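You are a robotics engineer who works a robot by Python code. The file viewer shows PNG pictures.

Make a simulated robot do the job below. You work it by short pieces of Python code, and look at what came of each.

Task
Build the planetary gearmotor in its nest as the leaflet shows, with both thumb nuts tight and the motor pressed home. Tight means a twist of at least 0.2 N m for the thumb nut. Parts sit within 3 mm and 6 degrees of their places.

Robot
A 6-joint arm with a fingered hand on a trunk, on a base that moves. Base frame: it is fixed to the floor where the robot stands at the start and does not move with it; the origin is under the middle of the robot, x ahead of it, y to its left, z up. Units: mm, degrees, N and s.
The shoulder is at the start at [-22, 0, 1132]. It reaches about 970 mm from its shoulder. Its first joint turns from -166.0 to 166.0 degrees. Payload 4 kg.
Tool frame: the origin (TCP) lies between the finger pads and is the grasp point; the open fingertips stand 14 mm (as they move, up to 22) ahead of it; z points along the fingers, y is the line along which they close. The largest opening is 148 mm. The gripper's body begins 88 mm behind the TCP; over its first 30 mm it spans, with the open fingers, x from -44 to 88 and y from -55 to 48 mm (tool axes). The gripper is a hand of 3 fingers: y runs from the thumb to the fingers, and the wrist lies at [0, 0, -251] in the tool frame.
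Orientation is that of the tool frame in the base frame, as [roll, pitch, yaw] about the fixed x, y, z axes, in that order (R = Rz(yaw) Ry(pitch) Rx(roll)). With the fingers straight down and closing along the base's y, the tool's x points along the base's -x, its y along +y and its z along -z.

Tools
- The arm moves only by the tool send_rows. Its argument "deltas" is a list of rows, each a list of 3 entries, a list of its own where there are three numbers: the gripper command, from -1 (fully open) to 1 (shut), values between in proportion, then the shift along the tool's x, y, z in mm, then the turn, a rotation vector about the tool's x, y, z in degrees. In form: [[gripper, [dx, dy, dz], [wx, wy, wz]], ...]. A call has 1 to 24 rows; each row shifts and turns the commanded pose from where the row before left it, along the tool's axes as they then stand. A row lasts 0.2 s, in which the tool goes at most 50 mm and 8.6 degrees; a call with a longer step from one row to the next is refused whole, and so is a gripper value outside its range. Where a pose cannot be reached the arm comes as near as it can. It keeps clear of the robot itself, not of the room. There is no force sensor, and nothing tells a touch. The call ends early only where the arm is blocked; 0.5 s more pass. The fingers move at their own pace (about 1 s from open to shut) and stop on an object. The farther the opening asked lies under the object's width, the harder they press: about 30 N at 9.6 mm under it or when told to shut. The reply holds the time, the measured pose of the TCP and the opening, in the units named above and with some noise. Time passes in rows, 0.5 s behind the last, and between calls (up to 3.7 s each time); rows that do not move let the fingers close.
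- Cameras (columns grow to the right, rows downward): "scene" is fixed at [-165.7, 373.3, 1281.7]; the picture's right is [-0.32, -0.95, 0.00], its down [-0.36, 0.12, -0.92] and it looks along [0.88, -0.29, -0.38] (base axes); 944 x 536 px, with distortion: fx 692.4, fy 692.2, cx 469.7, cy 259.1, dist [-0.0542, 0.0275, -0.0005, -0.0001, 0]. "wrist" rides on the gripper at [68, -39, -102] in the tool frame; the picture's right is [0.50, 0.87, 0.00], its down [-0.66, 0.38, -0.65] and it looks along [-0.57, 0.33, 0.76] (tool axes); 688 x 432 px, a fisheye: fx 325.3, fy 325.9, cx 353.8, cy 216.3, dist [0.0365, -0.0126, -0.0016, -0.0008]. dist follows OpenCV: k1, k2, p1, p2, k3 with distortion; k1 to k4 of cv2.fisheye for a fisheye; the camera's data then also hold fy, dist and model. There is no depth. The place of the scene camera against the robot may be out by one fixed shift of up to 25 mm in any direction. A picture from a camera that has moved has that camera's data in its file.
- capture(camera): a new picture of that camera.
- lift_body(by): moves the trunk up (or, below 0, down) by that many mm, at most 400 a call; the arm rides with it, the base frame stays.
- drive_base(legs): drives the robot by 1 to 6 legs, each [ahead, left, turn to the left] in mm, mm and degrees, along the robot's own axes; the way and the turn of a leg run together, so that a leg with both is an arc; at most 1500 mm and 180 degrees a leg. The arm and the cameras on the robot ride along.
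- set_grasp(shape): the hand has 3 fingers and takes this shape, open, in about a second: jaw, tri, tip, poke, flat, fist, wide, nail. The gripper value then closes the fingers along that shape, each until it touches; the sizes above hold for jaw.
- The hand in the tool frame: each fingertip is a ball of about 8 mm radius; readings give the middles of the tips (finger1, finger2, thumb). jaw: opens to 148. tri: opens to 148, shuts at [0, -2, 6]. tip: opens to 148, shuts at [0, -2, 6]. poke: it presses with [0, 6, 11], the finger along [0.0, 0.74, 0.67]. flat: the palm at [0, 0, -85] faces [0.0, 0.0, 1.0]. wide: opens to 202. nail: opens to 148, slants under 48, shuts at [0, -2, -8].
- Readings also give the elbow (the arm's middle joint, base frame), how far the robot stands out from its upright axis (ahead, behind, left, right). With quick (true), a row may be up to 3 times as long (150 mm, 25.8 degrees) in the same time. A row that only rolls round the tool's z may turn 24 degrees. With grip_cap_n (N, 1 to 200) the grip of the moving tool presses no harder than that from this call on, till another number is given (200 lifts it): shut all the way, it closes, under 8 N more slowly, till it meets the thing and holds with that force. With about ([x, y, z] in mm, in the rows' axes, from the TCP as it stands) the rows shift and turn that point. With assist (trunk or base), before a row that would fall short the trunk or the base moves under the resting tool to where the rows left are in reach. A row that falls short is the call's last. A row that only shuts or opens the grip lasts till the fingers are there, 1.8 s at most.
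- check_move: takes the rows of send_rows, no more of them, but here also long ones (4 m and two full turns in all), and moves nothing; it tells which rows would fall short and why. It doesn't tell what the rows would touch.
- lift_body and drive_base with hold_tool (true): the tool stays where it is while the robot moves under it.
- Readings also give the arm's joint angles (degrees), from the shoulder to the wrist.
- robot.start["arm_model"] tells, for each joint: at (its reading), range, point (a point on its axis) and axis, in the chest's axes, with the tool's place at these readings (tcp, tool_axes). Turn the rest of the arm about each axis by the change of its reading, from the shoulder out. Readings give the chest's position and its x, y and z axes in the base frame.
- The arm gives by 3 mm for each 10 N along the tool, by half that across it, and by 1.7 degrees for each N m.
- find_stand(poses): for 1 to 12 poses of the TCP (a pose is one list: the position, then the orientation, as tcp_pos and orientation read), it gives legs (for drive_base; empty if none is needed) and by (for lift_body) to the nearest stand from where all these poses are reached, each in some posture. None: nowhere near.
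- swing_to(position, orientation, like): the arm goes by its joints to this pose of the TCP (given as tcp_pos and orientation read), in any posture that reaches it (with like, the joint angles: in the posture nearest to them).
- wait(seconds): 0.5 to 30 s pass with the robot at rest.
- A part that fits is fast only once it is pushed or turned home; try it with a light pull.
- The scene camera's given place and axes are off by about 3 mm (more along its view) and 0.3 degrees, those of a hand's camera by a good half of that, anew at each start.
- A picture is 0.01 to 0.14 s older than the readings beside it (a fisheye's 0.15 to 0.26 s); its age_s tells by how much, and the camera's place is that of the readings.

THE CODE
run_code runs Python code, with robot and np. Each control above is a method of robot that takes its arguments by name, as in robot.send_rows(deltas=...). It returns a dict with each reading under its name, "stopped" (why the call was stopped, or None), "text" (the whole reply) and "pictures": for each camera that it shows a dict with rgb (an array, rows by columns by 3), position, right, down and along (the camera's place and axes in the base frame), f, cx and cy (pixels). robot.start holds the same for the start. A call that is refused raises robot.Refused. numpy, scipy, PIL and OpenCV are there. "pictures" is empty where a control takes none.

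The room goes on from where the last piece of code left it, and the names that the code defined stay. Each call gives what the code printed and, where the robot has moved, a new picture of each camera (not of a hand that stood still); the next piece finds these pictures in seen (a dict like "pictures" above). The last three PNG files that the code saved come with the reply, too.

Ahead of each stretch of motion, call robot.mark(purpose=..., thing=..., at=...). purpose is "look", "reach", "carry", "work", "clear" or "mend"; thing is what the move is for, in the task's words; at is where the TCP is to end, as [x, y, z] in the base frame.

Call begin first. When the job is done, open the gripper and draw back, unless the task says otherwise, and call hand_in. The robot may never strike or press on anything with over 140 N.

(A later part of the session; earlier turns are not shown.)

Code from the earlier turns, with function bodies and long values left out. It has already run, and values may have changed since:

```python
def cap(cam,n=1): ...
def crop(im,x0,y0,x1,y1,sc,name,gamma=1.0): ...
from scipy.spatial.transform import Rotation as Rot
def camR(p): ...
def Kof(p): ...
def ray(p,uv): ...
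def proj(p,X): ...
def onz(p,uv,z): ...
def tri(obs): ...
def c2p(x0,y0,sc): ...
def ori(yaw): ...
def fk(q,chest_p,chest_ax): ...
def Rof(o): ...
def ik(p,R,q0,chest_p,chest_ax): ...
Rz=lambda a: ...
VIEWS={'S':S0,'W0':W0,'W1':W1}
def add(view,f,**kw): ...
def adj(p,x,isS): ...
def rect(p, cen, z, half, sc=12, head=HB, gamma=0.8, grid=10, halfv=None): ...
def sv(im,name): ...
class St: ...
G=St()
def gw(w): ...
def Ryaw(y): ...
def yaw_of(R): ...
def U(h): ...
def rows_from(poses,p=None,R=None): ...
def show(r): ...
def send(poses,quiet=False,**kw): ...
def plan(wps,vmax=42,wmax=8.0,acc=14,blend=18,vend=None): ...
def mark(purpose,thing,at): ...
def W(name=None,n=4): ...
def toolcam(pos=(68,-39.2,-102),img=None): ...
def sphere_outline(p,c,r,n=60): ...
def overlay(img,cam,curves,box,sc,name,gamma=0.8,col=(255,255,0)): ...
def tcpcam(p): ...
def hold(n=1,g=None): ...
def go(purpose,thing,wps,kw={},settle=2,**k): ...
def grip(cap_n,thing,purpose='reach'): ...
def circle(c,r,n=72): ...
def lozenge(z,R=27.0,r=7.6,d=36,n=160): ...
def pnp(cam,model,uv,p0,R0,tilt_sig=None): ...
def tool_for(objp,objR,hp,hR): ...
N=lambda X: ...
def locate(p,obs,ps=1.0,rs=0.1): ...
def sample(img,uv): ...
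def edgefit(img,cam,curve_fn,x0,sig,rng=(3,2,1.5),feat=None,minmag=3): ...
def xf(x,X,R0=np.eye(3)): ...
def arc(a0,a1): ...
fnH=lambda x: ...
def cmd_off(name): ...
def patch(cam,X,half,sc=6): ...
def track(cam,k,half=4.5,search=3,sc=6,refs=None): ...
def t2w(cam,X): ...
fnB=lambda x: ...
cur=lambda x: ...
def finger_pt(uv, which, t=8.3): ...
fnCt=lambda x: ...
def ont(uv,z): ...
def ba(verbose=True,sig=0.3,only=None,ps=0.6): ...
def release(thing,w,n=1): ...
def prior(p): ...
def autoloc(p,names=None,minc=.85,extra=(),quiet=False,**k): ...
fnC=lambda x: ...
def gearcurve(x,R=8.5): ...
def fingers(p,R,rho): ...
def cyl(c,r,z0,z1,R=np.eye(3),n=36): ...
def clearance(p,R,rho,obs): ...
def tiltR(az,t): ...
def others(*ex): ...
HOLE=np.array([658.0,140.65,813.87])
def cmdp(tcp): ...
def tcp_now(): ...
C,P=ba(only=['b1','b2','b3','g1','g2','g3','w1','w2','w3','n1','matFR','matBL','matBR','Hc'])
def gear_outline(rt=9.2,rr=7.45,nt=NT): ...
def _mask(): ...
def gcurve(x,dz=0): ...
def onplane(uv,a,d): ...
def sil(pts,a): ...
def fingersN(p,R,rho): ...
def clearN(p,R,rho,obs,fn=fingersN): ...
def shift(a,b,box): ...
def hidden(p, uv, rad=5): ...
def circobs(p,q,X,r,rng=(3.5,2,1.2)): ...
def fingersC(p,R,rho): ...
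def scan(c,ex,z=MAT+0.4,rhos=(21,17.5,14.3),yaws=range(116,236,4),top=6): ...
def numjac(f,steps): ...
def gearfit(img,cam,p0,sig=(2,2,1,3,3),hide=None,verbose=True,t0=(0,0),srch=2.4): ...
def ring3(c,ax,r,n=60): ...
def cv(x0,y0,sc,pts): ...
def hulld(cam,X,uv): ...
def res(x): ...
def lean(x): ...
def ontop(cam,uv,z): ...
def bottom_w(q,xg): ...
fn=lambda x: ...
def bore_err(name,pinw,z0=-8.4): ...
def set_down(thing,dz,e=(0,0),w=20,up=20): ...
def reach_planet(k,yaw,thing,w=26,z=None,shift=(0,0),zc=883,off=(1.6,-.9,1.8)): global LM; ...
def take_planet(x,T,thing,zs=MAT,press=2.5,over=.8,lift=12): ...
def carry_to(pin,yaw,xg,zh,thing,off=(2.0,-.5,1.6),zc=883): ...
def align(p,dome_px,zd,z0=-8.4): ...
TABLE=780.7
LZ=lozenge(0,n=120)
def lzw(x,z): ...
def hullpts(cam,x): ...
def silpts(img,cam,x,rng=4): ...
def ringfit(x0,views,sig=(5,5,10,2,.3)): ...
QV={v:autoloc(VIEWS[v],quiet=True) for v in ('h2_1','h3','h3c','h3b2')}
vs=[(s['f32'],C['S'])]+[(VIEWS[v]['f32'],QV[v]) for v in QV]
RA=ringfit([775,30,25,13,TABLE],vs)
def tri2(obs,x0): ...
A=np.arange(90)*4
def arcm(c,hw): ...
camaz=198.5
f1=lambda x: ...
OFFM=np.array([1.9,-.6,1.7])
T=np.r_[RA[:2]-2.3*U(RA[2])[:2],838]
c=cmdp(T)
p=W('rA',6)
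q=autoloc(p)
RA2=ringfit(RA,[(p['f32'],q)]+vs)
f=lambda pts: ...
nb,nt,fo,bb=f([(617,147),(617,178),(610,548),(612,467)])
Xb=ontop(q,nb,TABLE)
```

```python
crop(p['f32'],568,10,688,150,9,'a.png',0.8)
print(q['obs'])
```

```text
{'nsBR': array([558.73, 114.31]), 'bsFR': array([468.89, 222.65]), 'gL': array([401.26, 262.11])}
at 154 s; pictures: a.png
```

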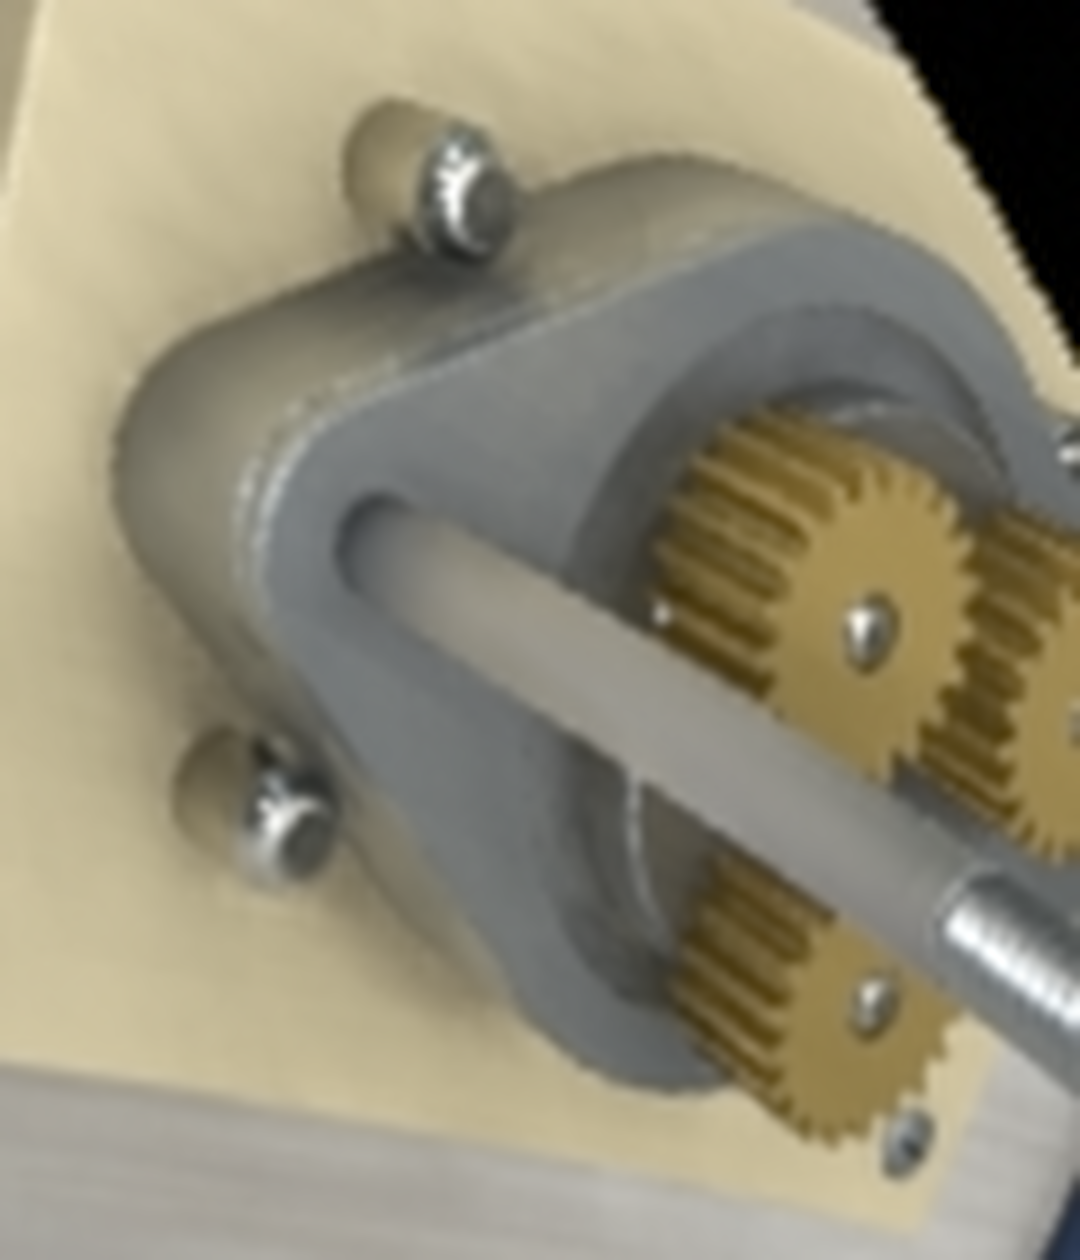

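```python
g=lambda pts:cv(568,10,9,pts)
ex=[(P['nsBL'],g([(908,1143)])[0]),(P['pFR'],g([(487,208)])[0]),(P['pBR'],g([(303,842)])[0])]
q2=autoloc(p,extra=ex)
qa=q2
print('planet1',tri2([(QV['h1c'],cv(270,90,6,[(484,490)])[0]),(QV['h2c'],cv(270,100,6,[(349,648)])[0]),(QV['h3c'],cv(290,90,6,[(517,622)])[0]),(qa,g([(875,1000)])[0])],[670,147,829]))
print('planet3',tri2([(QV['h3c'],cv(290,90,6,[(381,418)])[0]),(qa,g([(870,632)])[0])],[657,128,829]))
LZh=lozenge(0,R=26.8,n=120)
overlay(p['f32'],qa,[LZh@Rz(24.7).T+[*HOLE[:2],815.2],LZh@Rz(24.7).T+[*HOLE[:2],801.8],circle((*HOLE[:2],815.2),21.6,90),circle((HOLE[0],HOLE[1]+.5,819.5),18.2,90),circle((657.4,128.4,828.7),9.2,40),circle((657.4,128.4,819.6),9.2,40)],(568,10,688,150),9,'b.png')
```

```text
loc shift [ 1.36 -0.7  -1.88] [-0.33  0.22 -0.22] {'x0': 2.16, 'x1': 1.18, 'x2': 1.52, 'nsBR': 1.01, 'bsFR': 0.23, 'gL': 0.41}
planet1 (array([670.16, 147.34, 828.28]), array([-0.25, -0.85, -0.44, -0.84, -0.63, -0.29,  0.47,  1.94]))
planet3 (array([657.31, 128.32, 827.64]), array([-0.33, -1.15,  0.19,  1.14]))
at 154 s; pictures: b.png
```

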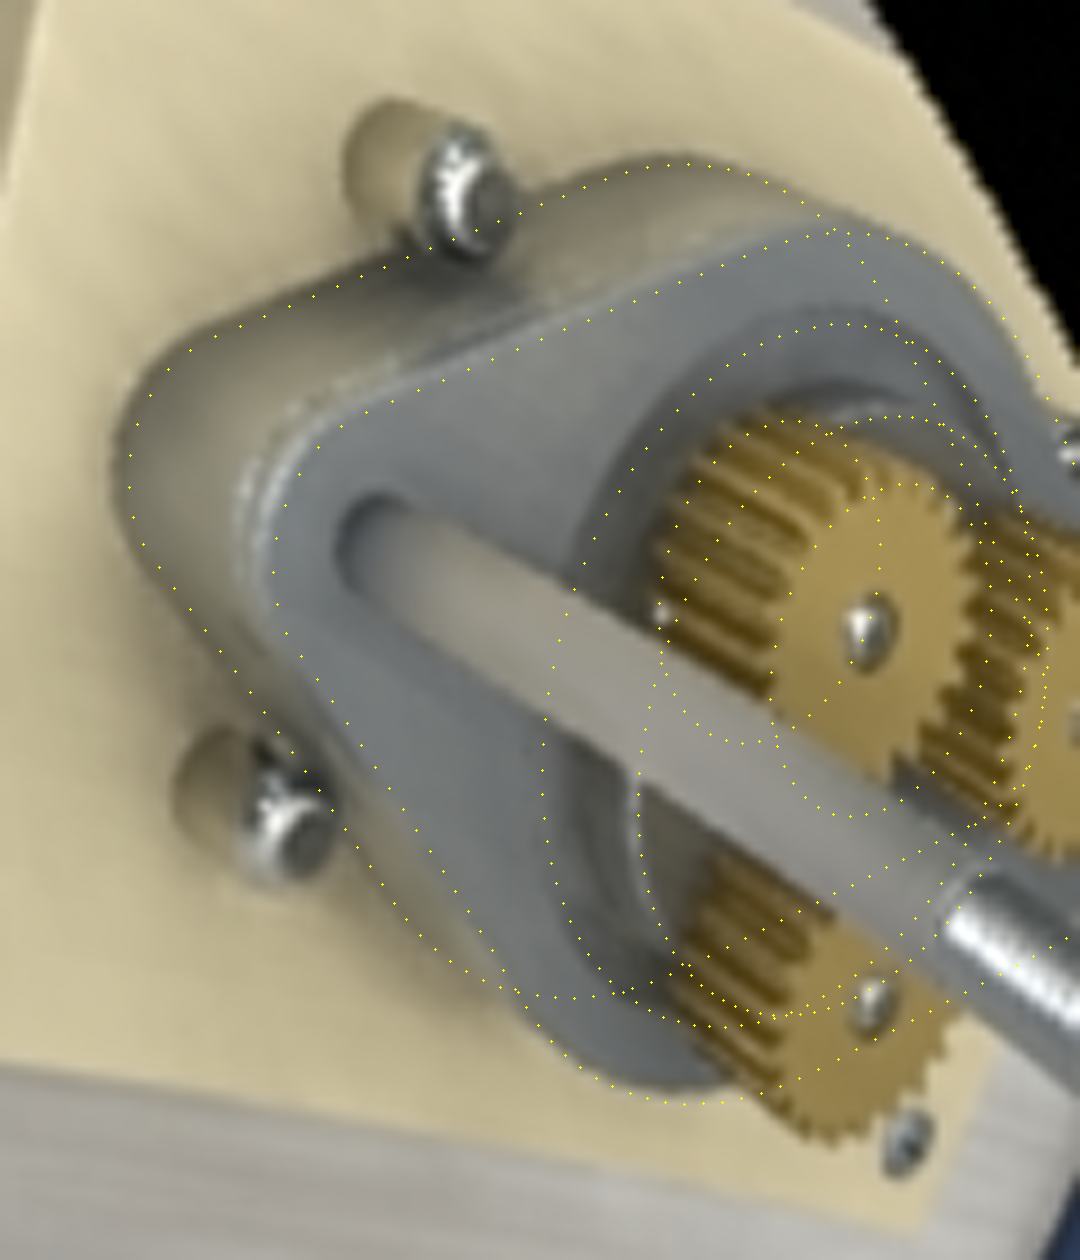

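```python
RA=RA2; offq=t2w(q,[0,0,0])-G.p
c=np.r_[RA[:2]-2.3*U(RA[2])[:2]-offq[:2]*.5-OFFM[:2]*.5,TABLE+16.1-1.4-.3]
mark('reach','ring gear',c)
r=robot.set_grasp(shape='jaw'); G.g=-1.0; G.last=r
go('reach','ring gear',[dict(p=G.p+[0,0,-6],w=66,v=2,b=2),dict(p=c+[0,0,16],yaw=RA[2]+150,w=61,v=8,b=4),dict(p=c,yaw=RA[2]+150,w=61,v=6)],settle=2)
p=W('rA2',5); q=autoloc(p); T=t2w(q,[0,0,0]); print('off',T-G.p,'z-table',T[2]-TABLE)
crop(p['f32'],220,90,490,290,5,'wz.png',0.6)
```

```text
t 157.1 tcp [770.9  29.2 797.2] cmd [769.99  28.62 795.1 ] err [0.91 0.58 2.1 ] rot err [-0.01 -0.1   0.15] yaw 174.2 w 62.1 stopped None
   tips [[34.6, 19.6, 5.9], [-33.9, 20.5, 6.4], [0.1, -38.6, 5.9]] q [11.1, 45.5, 0.0, 97.9, 2.7, 29.5, -73.1]
  loc shift [ 0.82  0.63 -0.31] [-0.09  0.1  -0.08] {'nsBR': 0.02, 'bsFR': 0.3, 'gL': 0.58}
off [2.89 0.76 1.74] z-table 16.141612875395822
at 157 s; pictures: scene, wrist, wz.png
```

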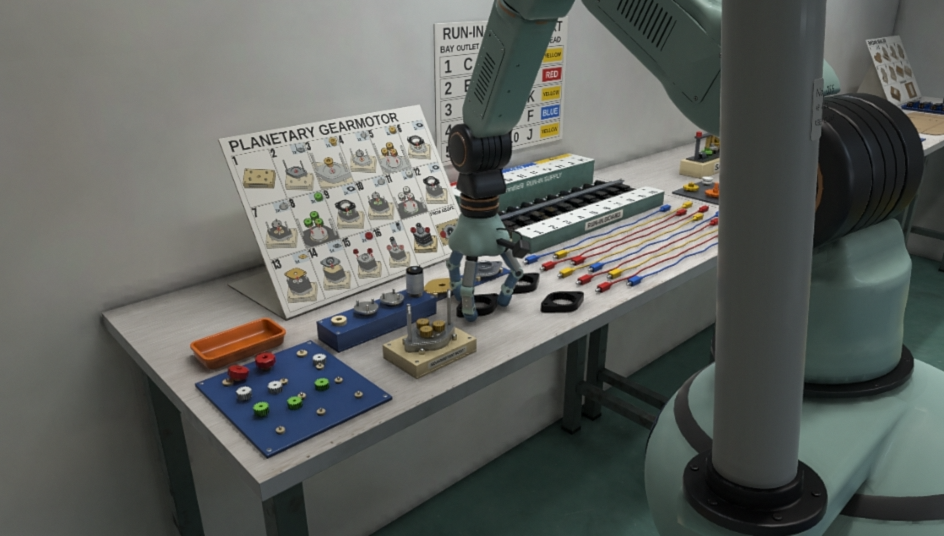

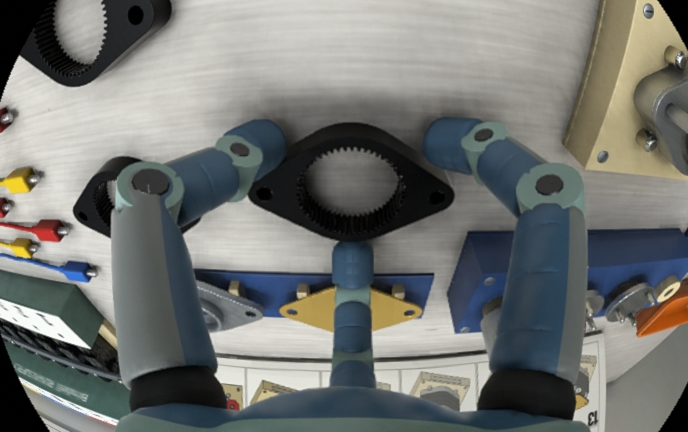

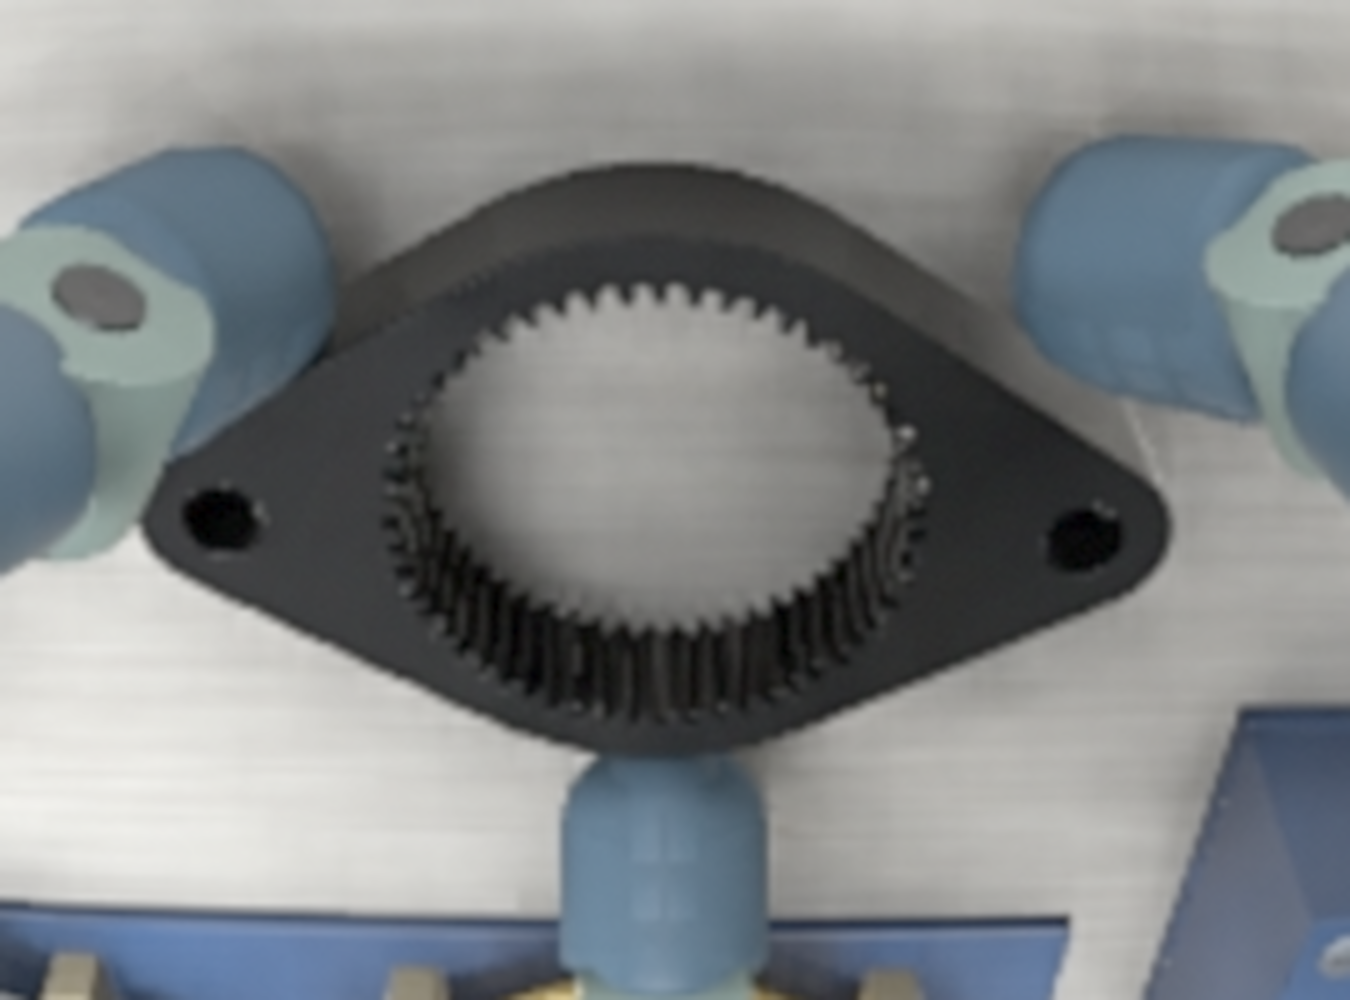

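```python
pp=G.p+U(294)*.7+[0,0,-1.3]; mark('reach','ring gear',pp)
send([(pp,G.R,G.g),(pp,G.R,G.g),(pp,G.R,1.0)],grip_cap_n=12)
r=robot.wait(seconds=0.5); G.last=r; show(r)
go('carry','ring gear',[dict(p=G.p+[0,0,22],v=8)],settle=2,acc=6)
p=W('rA3',5); crop(p['f32'],220,90,490,290,5,'wz.png',0.5)
```

```text
t 158.6 tcp [770.2  27.3 795.8] cmd [770.28  27.98 793.8 ] err [-0.08 -0.68  2.  ] rot err [-0.01 -0.1   0.15] yaw 174.2 w 53.5 stopped None
   tips [[29.1, 14.9, 5.1], [-30.5, 18.0, 6.0], [0.4, -33.9, 6.2]] q [11.2, 45.6, 0.0, 98.0, 2.7, 29.3, -73.2]
t 159.1 tcp [770.2  27.3 795.8] cmd [770.28  27.98 793.8 ] err [-0.08 -0.68  2.  ] rot err [-0.01 -0.1   0.15] yaw 174.2 w 53.3 stopped None
   tips [[28.9, 16.8, 5.4], [-30.5, 18.0, 6.0], [0.4, -33.9, 6.2]] q [11.2, 45.6, 0.0, 98.0, 2.7, 29.3, -73.2]
t 160.4 tcp [770.7  27.8 817. ] cmd [770.28  27.98 815.8 ] err [ 0.42 -0.18  1.2 ] rot err [-0.01 -0.1   0.15] yaw 174.2 w 53.3 stopped None
   tips [[28.3, 15.8, 6.0], [-31.3, 16.8, 6.8], [0.4, -33.9, 6.2]] q [11.3, 43.0, 0.0, 98.7, 2.6, 31.2, -73.1]
at 160 s; pictures: scene, wrist, wz.png
```

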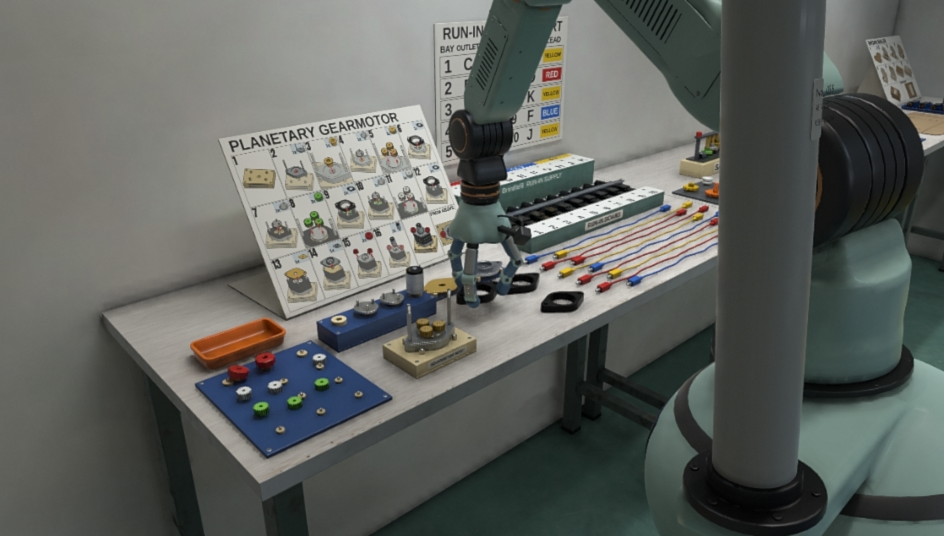

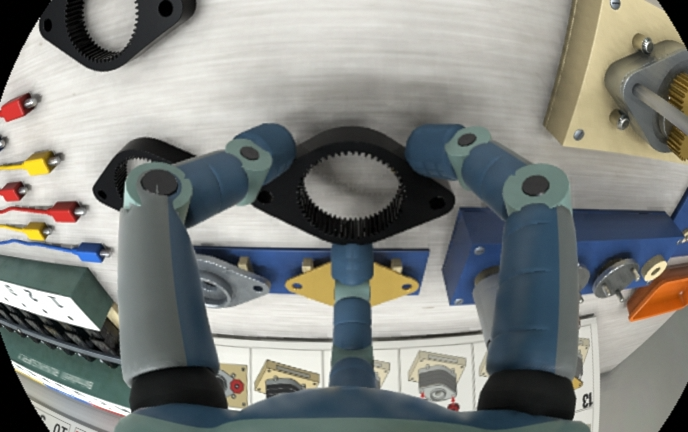

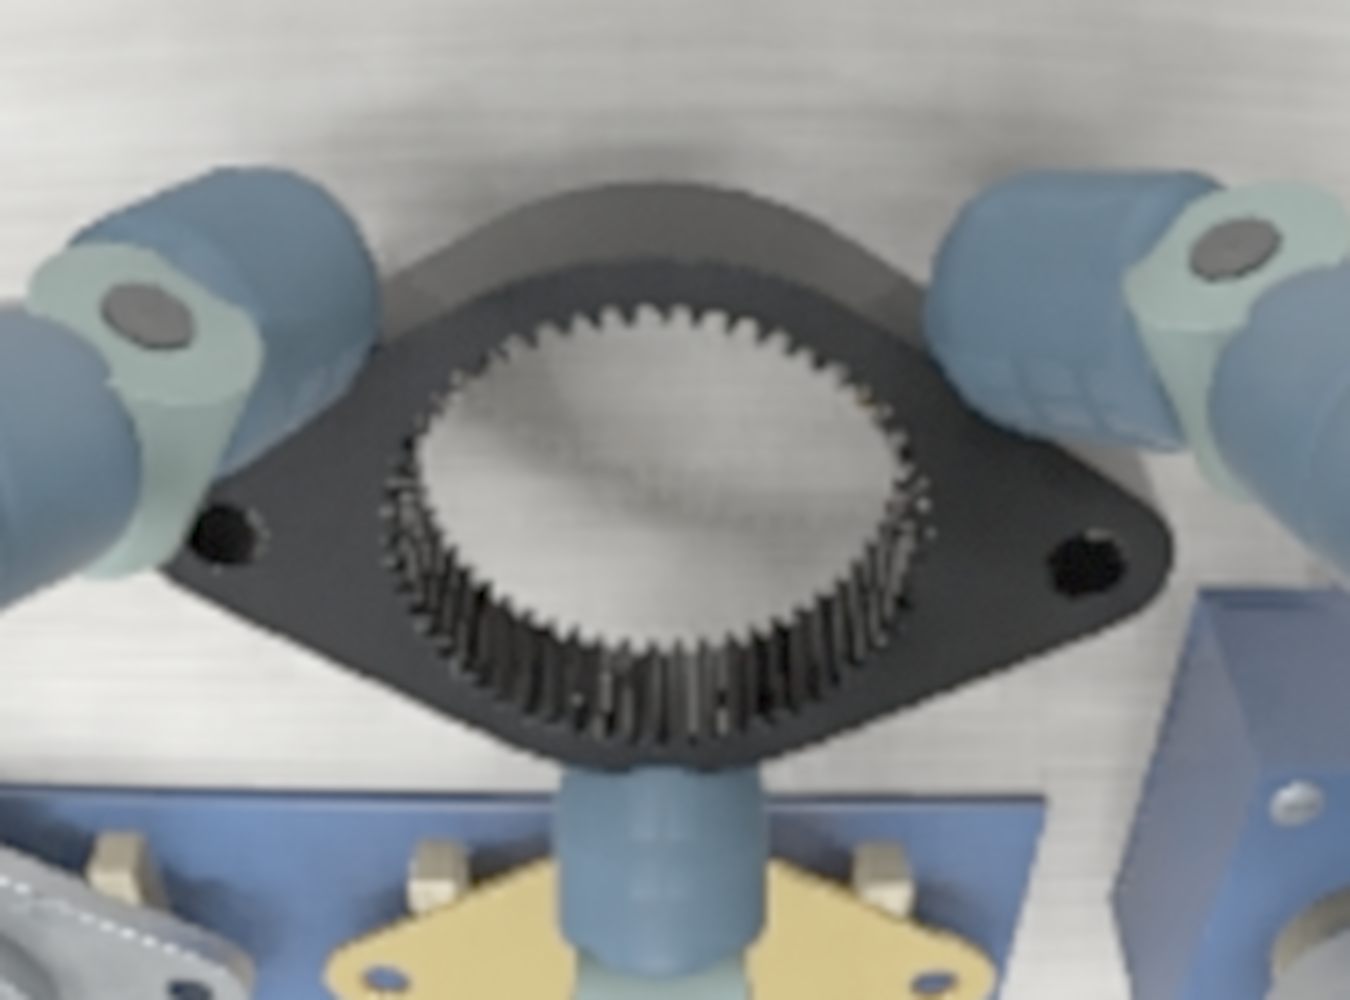

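```python
LZr=lozenge(0,R=26.8,r=7.6,n=200); LA=np.degrees(np.arctan2(LZr[:,1],LZr[:,0]))%360
def am(A_,*rs): 
    m=np.zeros(len(A_))
    for a,b in rs: m[((A_-a)%360)<=((b-a)%360)]=1
    return m
A40=np.arange(40)*9.; A120=np.arange(120)*3.
def ringcurves(x,h=None):
    h=x[6] if h is None else h
    L=[(LZr,am(LA,(12,100),(283,348),(150,210))),(LZr-[0,0,h],am(LA,(142,218))),
       (circle((0,36,0),3.1,40),np.ones(40)*2),(circle((0,-36,0),3.1,40),am(A40,(330,200))*2)]
    return [(xf(x,c),m) for c,m in L]
def fit_held_ring(p,x0=None,z=3.4,h=12.2):
    cam=prior(p); T=t2w(cam,[0,0,0]); yw=yaw_of(p['cmd'][1])
    if x0 is None:
        x0=np.r_[T+U(yw-150)*3.5-[0,0,z],0,0,yw-150,h]
    img=255*(p['f32']/255)**.5
    x,e,n=edgefit(img.astype(np.float32),cam,ringcurves,x0,np.array([2,2,.7,3,3,3,.4]),rng=(4,2.5,1.5,1.2))
    R=Rot.from_rotvec(np.radians(x[3:6])).as_matrix(); nrm=R[:,2]; head=np.degrees(np.arctan2(R[1,0],R[0,0]))
    print('ring rel TCP',(x[:3]-T).round(2),'normal',np.degrees(nrm[:2]).round(2),'head',round(head,2),'h',x[6].round(2),e,n)
    overlay(p['f32'],cam,[c[m>0] for c,m in ringcurves(x)],(240,115,470,260),6,'wz.png',gamma=.5)
    return x,T,R,head
xr,T,Rr,head=fit_held_ring(p)
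```

```text
ring rel TCP [ 2.95 -0.17 -2.48] normal [ 0.99 -0.24] head 22.34 h 12.35 0.57 212
at 160 s; pictures: wz.png
```

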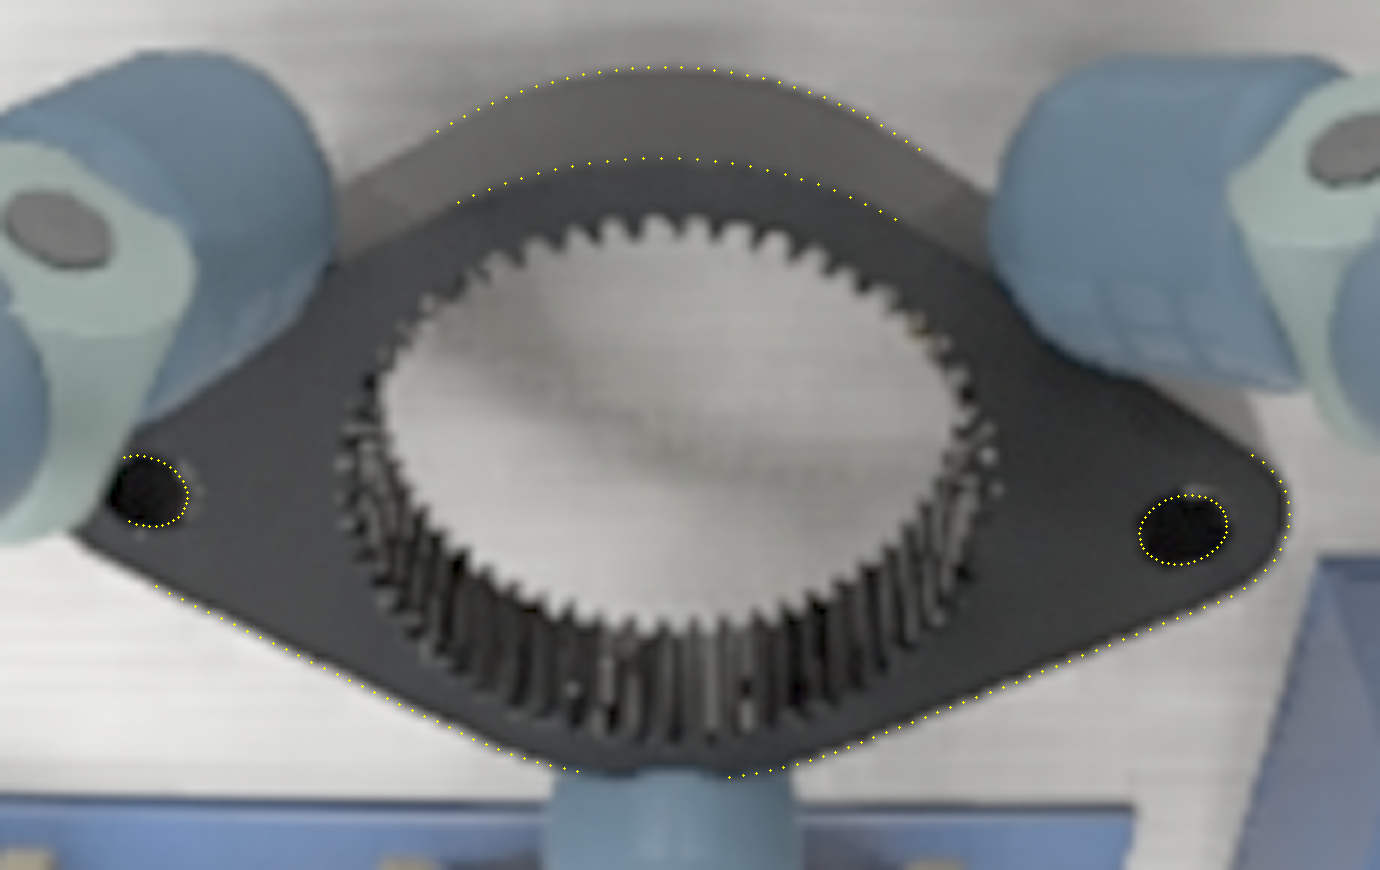

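```python
for k in ('HtL','HtR'):
    obs=[]
    for v in ('h1c','h2_1','h3','h3c','h3b2','h2c'):
        o=circobs(VIEWS[v],QV[v],P[k],2.05,rng=(2.5,1.5,1.2))
        if o: print(k,v,(o[1]-np.r_[P[k][:2],0]).round(2),o[2:]); obs.append((QV[v],o[0]))
    print(k,tri2(obs,P[k]))
ims=[]
for v in ('h1c','h2_1','h3'):
    for k in ('HtL','HtR'):
        u=proj(QV[v],P[k])[0].round().astype(int); ims.append(overlay(VIEWS[v]['f32'],QV[v],[circle(P[k],2.05,16),circle(P[k]-[0,0,12.5],2.8,20)],(u[0]-16,u[1]-30,u[0]+16,u[1]+14),8,None))
sv(np.hstack(ims),'cmp.png')
```

```text
HtL h1c [-0.11  0.07  2.32] (0.23, 30)
HtL h2_1 [0.22 0.76 2.03] (0.2, 38)
HtL h3 [0.17 0.65 2.04] (0.28, 31)
HtL h3c [0.11 0.6  1.9 ] (0.2, 32)
HtL h3b2 [0.69 0.22 1.73] (0.4, 34)
HtL h2c [0.33 0.78 2.  ] (0.13, 40)
HtL (array([642.91, 173.2 , 871.99]), array([ 0.45,  0.56, -0.66, -0.15, -0.14,  0.01, -0.17,  0.05,  1.77, -0.38, -0.55, -0.34]))
HtR h1c [ 0.61 -0.36  2.03] (0.31, 36)
HtR h2_1 [ 0.45 -0.07  2.  ] (0.22, 36)
HtR h3 [ 0.31 -0.06  2.02] (0.14, 40)
HtR h3c [0.51 0.09 2.16] (0.46, 29)
HtR h3b2 [ 0.36 -0.    1.99] (0.1, 40)
HtR h2c [0.57 0.05 2.03] (0.23, 37)
HtR (array([673.44, 108.34, 871.63]), array([-0.02, -0.38,  0.08,  0.08,  0.06,  0.32, -0.13, -0.19, -0.05,  0.24, -0.16, -0.21]))
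at 160 s; pictures: cmp.png
```

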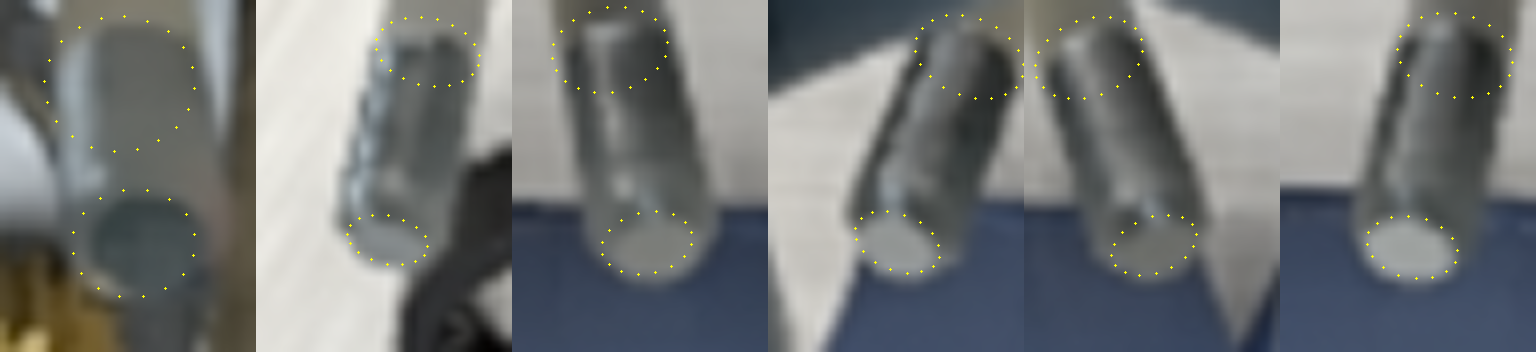

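```python
SL=np.array([643.0,173.4,871.8]); SR=np.array([673.45,108.3,871.7]); AX=(SL+SR)/2; HD=25.07
def lozenge_target(xr,T,head,zbot,h,off=(2.0,-.4,1.7)):
    dy=HD-head; rel=Rz(dy)@(xr[:3]-T)
    return np.r_[AX[:2],zbot+h]-rel-np.array(off), yaw_of(G.R)+dy
c,yw=lozenge_target(xr,T,head,876,12.3); print(c,yw)
go('carry','ring gear',[dict(p=np.r_[G.p[:2]+[-22,14],c[2]+6],v=24,b=25),dict(p=c+[0,0,7],yaw=yw,v=26,b=6),dict(p=c,yaw=yw,v=6)],settle=3,acc=7)
p=W('rA4',6); sv(p['rgb'],'w.png')
```

```text
[653.27 141.28 889.08] 176.9803278110549
t 163.7 tcp [651.9 141.  890.8] cmd [653.27 141.28 889.08] err [-1.37 -0.28  1.72] rot err [0.03 0.5  0.12] yaw 177.0 w 53.5 stopped None
   tips [[28.3, 15.5, 4.9], [-31.3, 16.8, 6.8], [0.4, -33.9, 6.2]] q [-6.0, 27.9, 0.0, 113.6, -1.2, 31.7, -55.3]
at 164 s; pictures: scene, wrist, w.png
```

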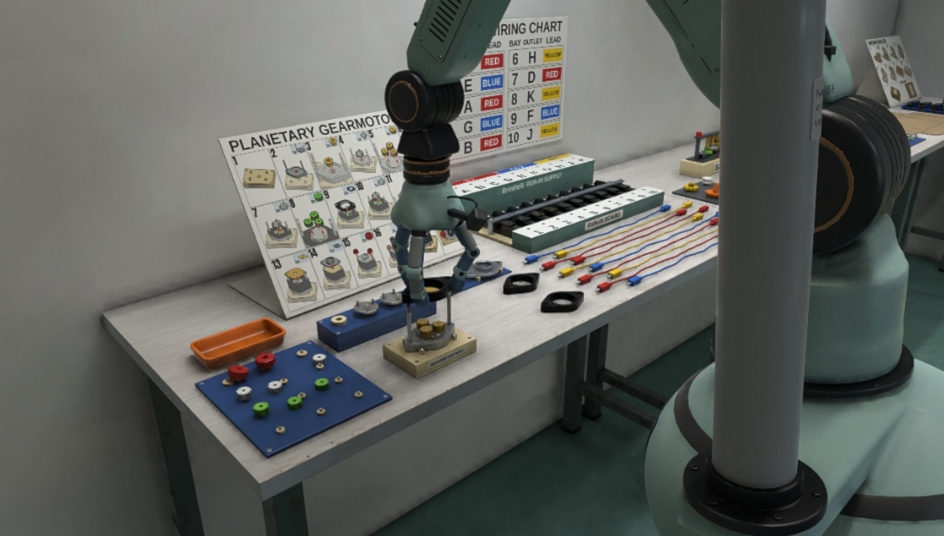

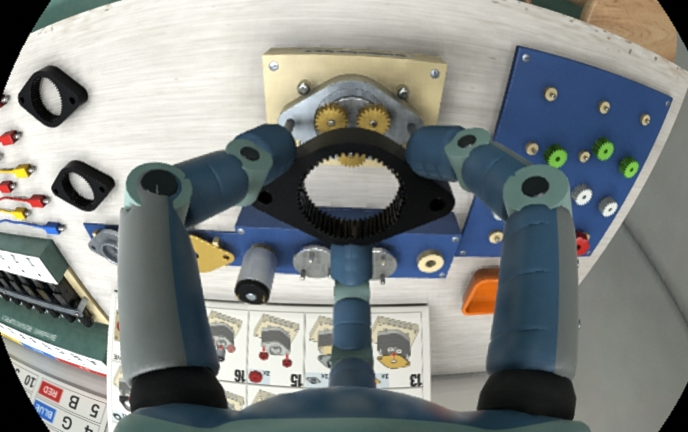

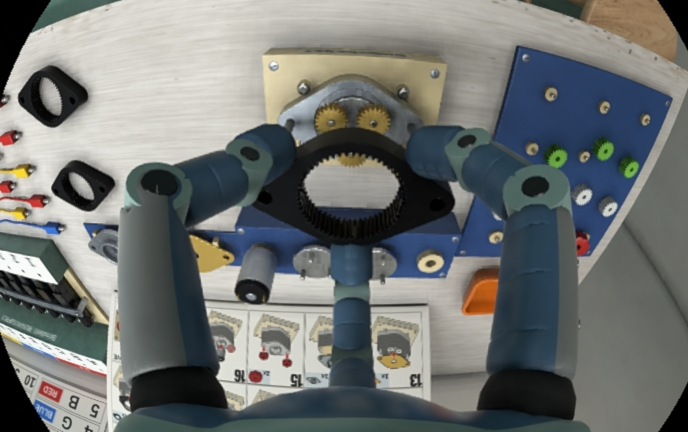

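```python
def ring_err(p,x0,T0,h=12.3,fn=ringcurves,sig=(1,1,.3,1.5,1.5,2,.1),rng=(2.5,1.5,1.2),prev_yaw=None):
    q=autoloc(p); T=t2w(q,[0,0,0]); dy=yaw_of(p['cmd'][1])-prev_yaw
    x=x0.copy(); x[:3]=T+Rz(dy)@(x0[:3]-T0); x[3:6]=np.degrees(Rot.from_matrix(Rz(dy)@Rot.from_rotvec(np.radians(x0[3:6])).as_matrix()).as_rotvec())
    img=(255*(p['f32']/255)**.5).astype(np.float32)
    x,e,n=edgefit(img,q,fn,x,np.array(sig),rng=rng)
    R=Rot.from_rotvec(np.radians(x[3:6])).as_matrix(); hl,hr=xf(x,[[0,36,-h],[0,-36,-h]])
    head=np.degrees(np.arctan2(R[1,0],R[0,0]))
    print('off',(T-G.p).round(2),'rel',(x[:3]-T).round(2),'tilt',np.degrees(R[:2,2]).round(2),'head',round(head,2),e,n)
    print('stud-hole L',(SL-hl).round(2),'R',(SR-hr).round(2))
    overlay(p['f32'],q,[c[m>0] for c,m in fn(x)],(240,105,470,260),5,'wz.png',gamma=.5)
    return x,T,((SL-hl)+(SR-hr))[:2]/2,HD-head,(hl[2]+hr[2])/2
xr2,T2,e,dh,zb=ring_err(p,xr,T,prev_yaw=174.25)
```

```text
loc shift [0.55 0.46 0.49] [-0.15  0.02 -0.02] {'nsFR': 0.21, 'nsFL': 0.16, 'bsFL': 0.36, 'bsFR': 0.13, 'gL': 0.16, 'matFR': 0.17, 'matFL': 0.43, 'g3': 0.18, 'g2': 0.25, 'w2': 0.05, 'g1': 0.25, 'w1': 0.49}
off [2.1  0.2  2.08] rel [ 3.66  0.53 -2.86] tilt [ 0.84 -0.2 ] head 24.44 0.47 206
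stud-hole L [-0.96 -1.43 -4.54] R [-0.29 -0.99 -3.97]
at 164 s; pictures: wz.png
```

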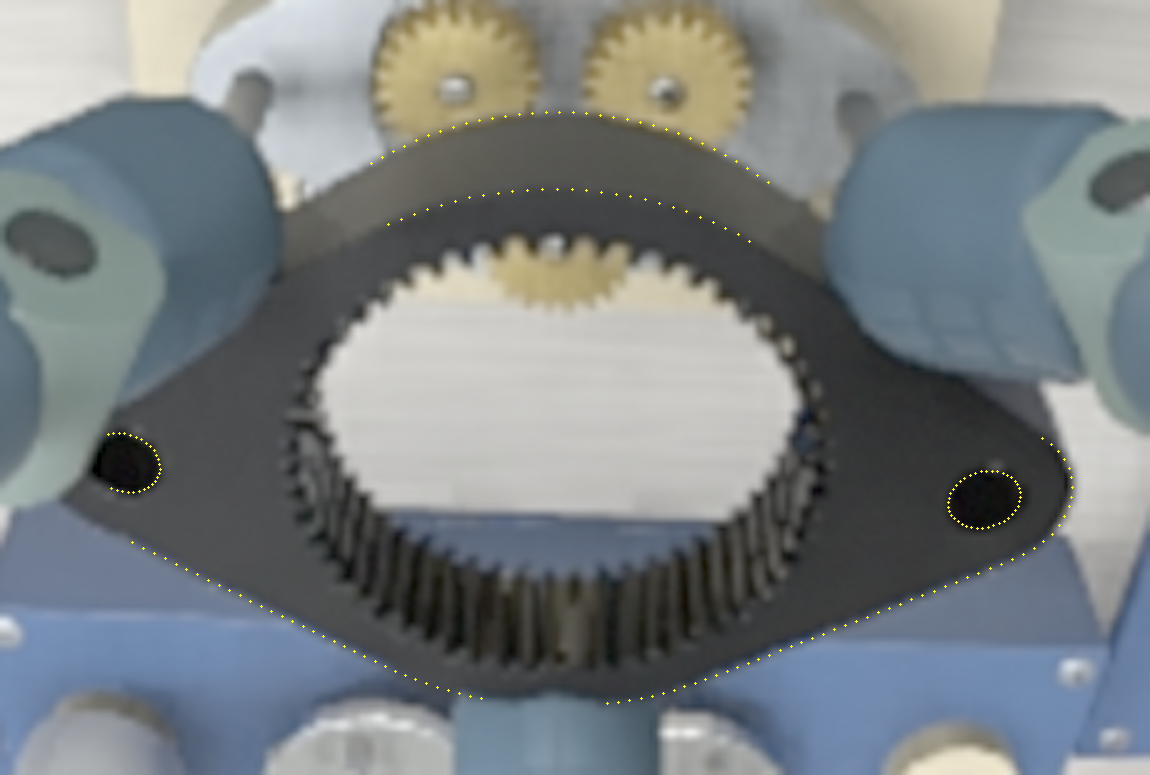

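```python
def adjust(thing,e,dh,dz,cen,T,v=3,settle=2,purpose='carry'):
    # turn about the part's centre
    rel=cen[:3]-T; pp=G.p+np.r_[e,dz]+rel-Rz(dh)@rel
    return go(purpose,thing,[dict(p=pp,yaw=yaw_of(G.R)+dh,v=v)],settle=settle,acc=6)
y0=yaw_of(G.R); adjust('ring gear',e,dh,873-zb,xr2,T2)
p=W('rA5',6); xr3,T3,e,dh,zb=ring_err(p,xr2,T2,prev_yaw=y0)
```

```text
t 164.6 tcp [653.8 140.3 888.1] cmd [652.65 140.03 886.08] err [1.15 0.27 2.02] rot err [-0.2  -0.09 -0.11] yaw 177.6 w 53.8 stopped None
   tips [[28.3, 15.5, 4.9], [-30.5, 17.3, 5.9], [0.1, -34.0, 5.1]] q [-6.2, 28.0, 0.0, 114.1, -2.0, 30.7, -54.9]
  loc shift [-0.65  1.01  0.05] [-0.06 -0.02 -0.08] {'nsFR': 0.21, 'nsFL': 0.08, 'bsFL': 0.58, 'bsFR': 0.26, 'gL': 0.03, 'matFR': 0.13, 'matFL': 0.56, 'g2': 0.17, 'w2': 0.08, 'g1': 0.15, 'w1': 0.44}
off [1.72 0.38 2.07] rel [ 3.26  0.86 -2.77] tilt [0.44 0.02] head 25.98 0.55 203
stud-hole L [ 1.23 -0.24 -1.38] R [ 0.14 -0.61 -1.26]
at 165 s; pictures: scene, wrist, wz.png
```

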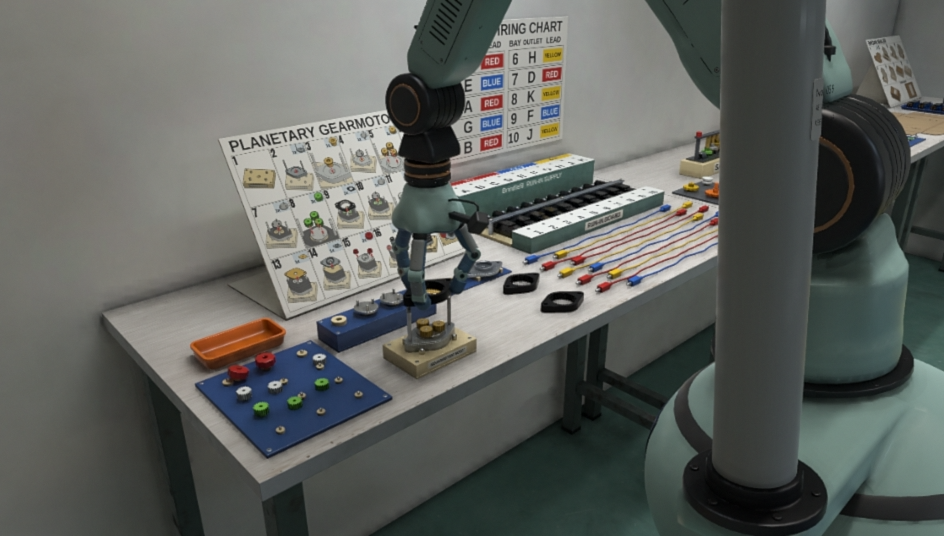

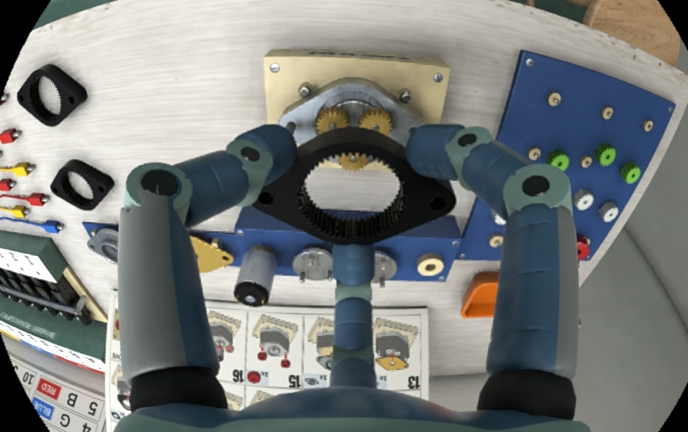

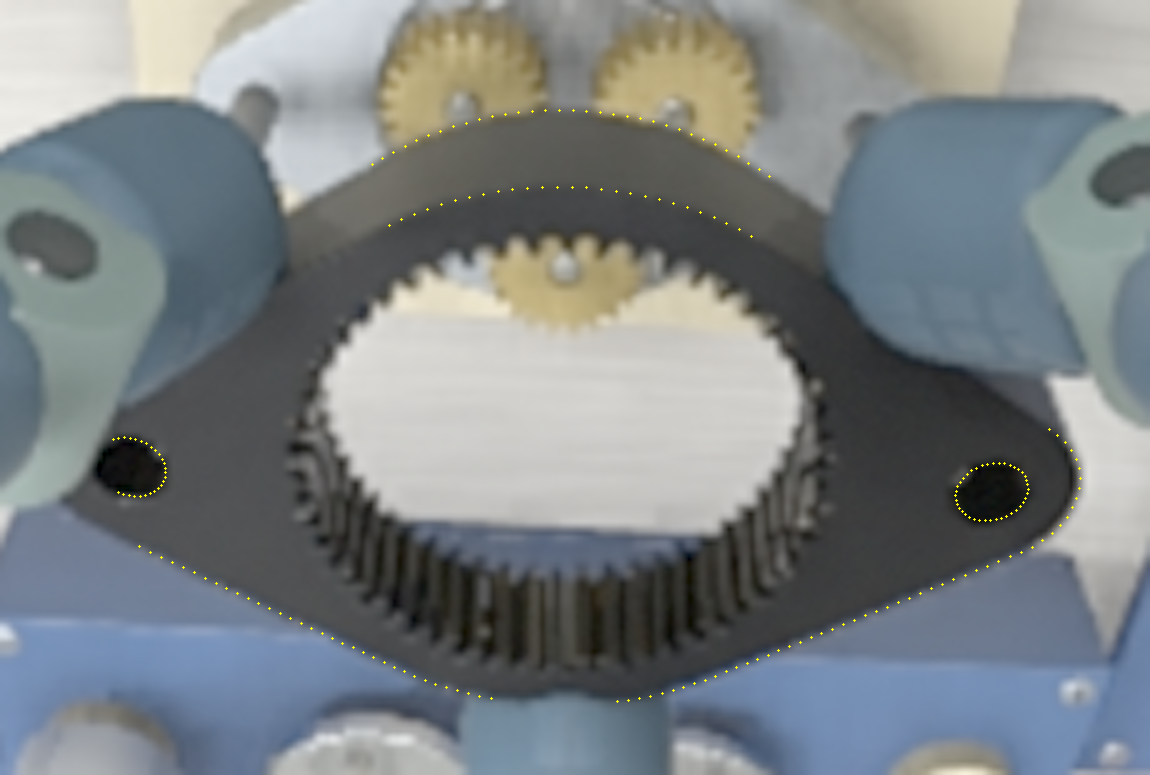

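```python
y0=yaw_of(G.R); p0=G.p.copy(); pp=p0+np.r_[e,0]
mark('carry','ring gear',pp-[0,0,11])
R1=Ryaw(y0+dh*.4)
send([(pp-[0,0,z],R1,1.0) for z in (0.3,1.5,3,5,8,11,11,11)])
p=W('rA6',6); xr4,T4,e,dh,zb=ring_err(p,xr3,T3,prev_yaw=y0)
```

```text
t 166.3 tcp [654.2 137.7 875.6] cmd [653.34 139.61 875.08] err [ 0.86 -1.91  0.52] rot err [-0.2   0.11  0.26] yaw 177.2 w 54.2 stopped None
   tips [[28.4, 15.2, 6.3], [-30.5, 17.3, 5.9], [0.1, -34.0, 5.1]] q [-6.0, 29.5, 0.0, 114.1, -2.1, 29.3, -55.0]
  loc shift [-0.02  0.23 -0.19] [-0.05  0.01 -0.11] {'nsFR': 0.24, 'nsFL': 0.1, 'bsFL': 0.35, 'bsFR': 0.2, 'gL': 0.17, 'matFR': 0.22, 'matFL': 0.63, 'g2': 0.22, 'w2': 0.06, 'g1': 0.18, 'w1': 0.36}
off [ 2.04 -0.16  1.71] rel [ 3.1   1.18 -2.69] tilt [0.06 0.79] head 25.67 0.54 195
stud-hole L [ 0.13  0.5  10.44] R [-0.62  0.28  9.47]
at 166 s; pictures: scene, wrist, wz.png
```

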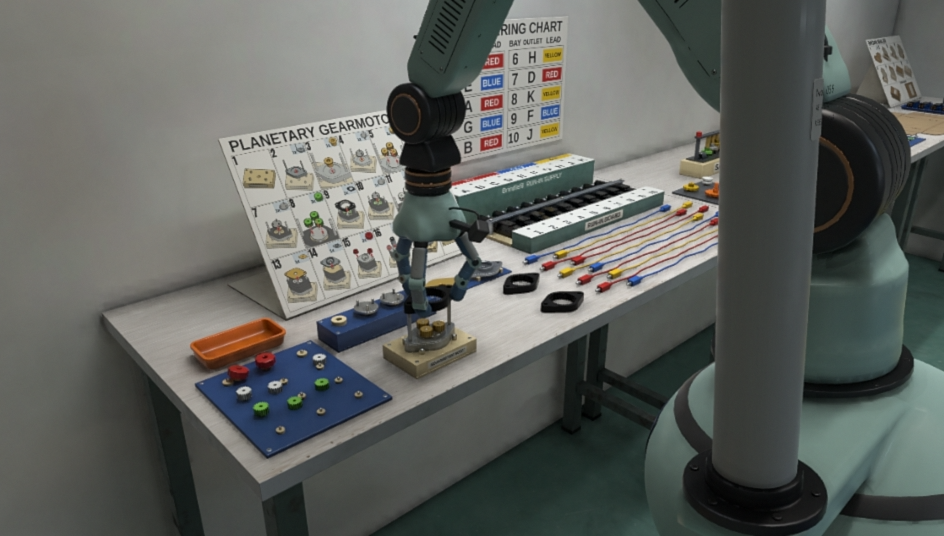

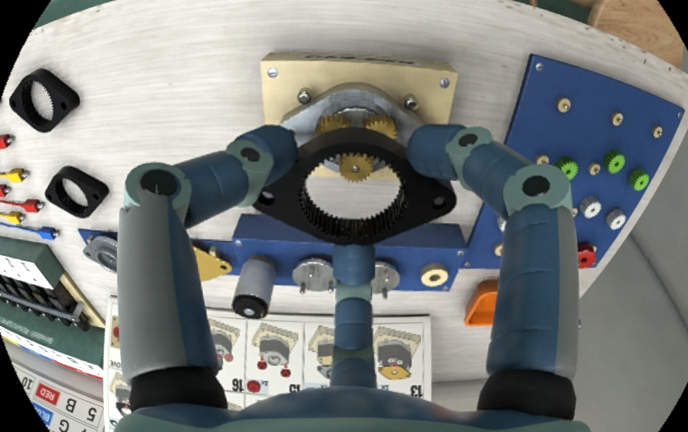

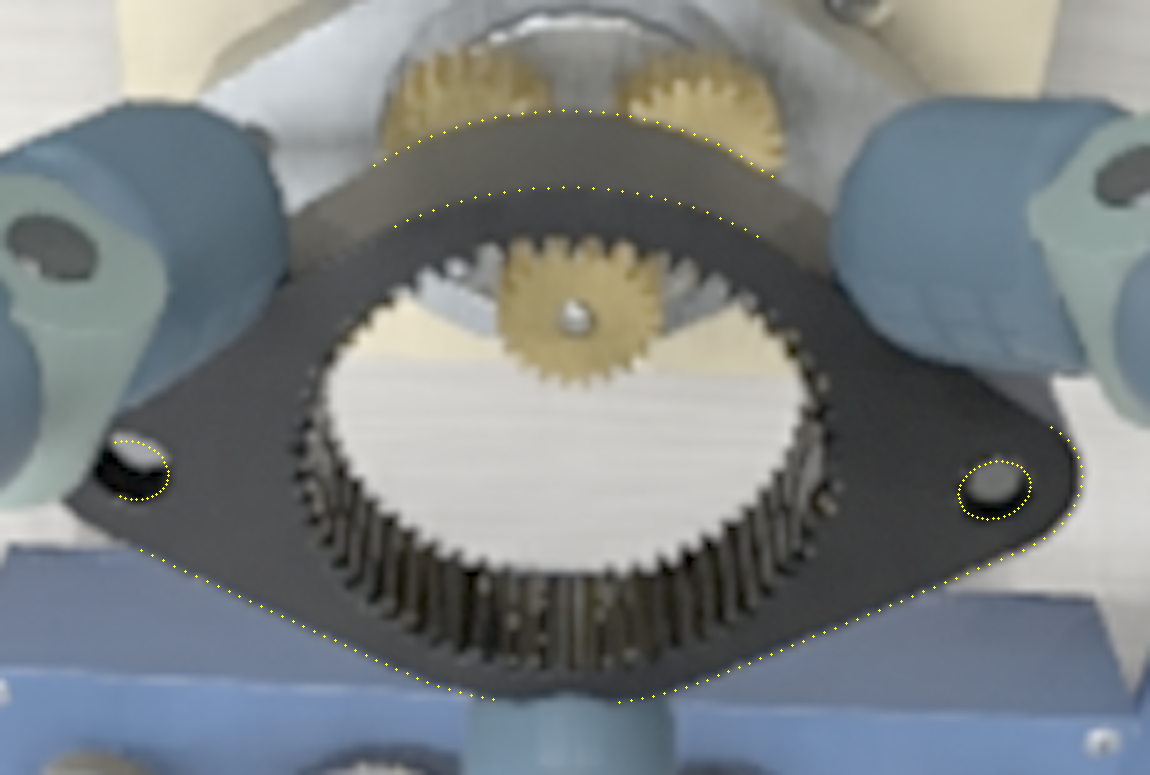

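```python
p0=G.p.copy(); y0=yaw_of(G.R)
go('carry','ring gear',[dict(p=p0+[-.2,.3,-30],v=8,b=2),dict(p=p0+[-.2,.3,-46.6],v=3)],settle=2,acc=5)
p=W('rA7',6); xr5,T5,e,dh,zb=ring_err(p,xr4,T4,prev_yaw=y0,sig=(1,1,1.5,2,2,2,.1),rng=(3.5,2,1.2)); print('ring bottom',zb)
crop(p['f32'],240,105,470,260,5,'a.png',0.6)
```

```text
t 169.0 tcp [652.9 139.3 829.7] cmd [653.14 139.91 828.48] err [-0.24 -0.61  1.22] rot err [-0.1   0.    0.36] yaw 177.2 w 54.6 stopped None
   tips [[26.7, 16.0, 5.2], [-32.7, 17.7, 6.1], [0.0, -33.1, 4.6]] q [-5.9, 35.4, 0.0, 113.6, -2.3, 23.8, -54.8]
  loc shift [-0.37 -0.05  0.7 ] [-0.06 -0.   -0.03] {'nsFR': 0.22, 'nsFL': 0.11, 'bsFL': 0.37, 'bsFR': 0.2, 'matFR': 0.12, 'g3': 0.37, 'g2': 0.16, 'w2': 0.26, 'g1': 0.33, 'w1': 0.36}
off [ 1.71 -0.21  2.68] rel [ 4.37  1.74 -3.09] tilt [-0.04  1.04] head 25.63 0.54 166
stud-hole L [-0.65 -0.27 56.63] R [-1.35 -0.47 55.33]
ring bottom 815.7708966409143
at 169 s; pictures: scene, wrist, wz.png, a.png
```

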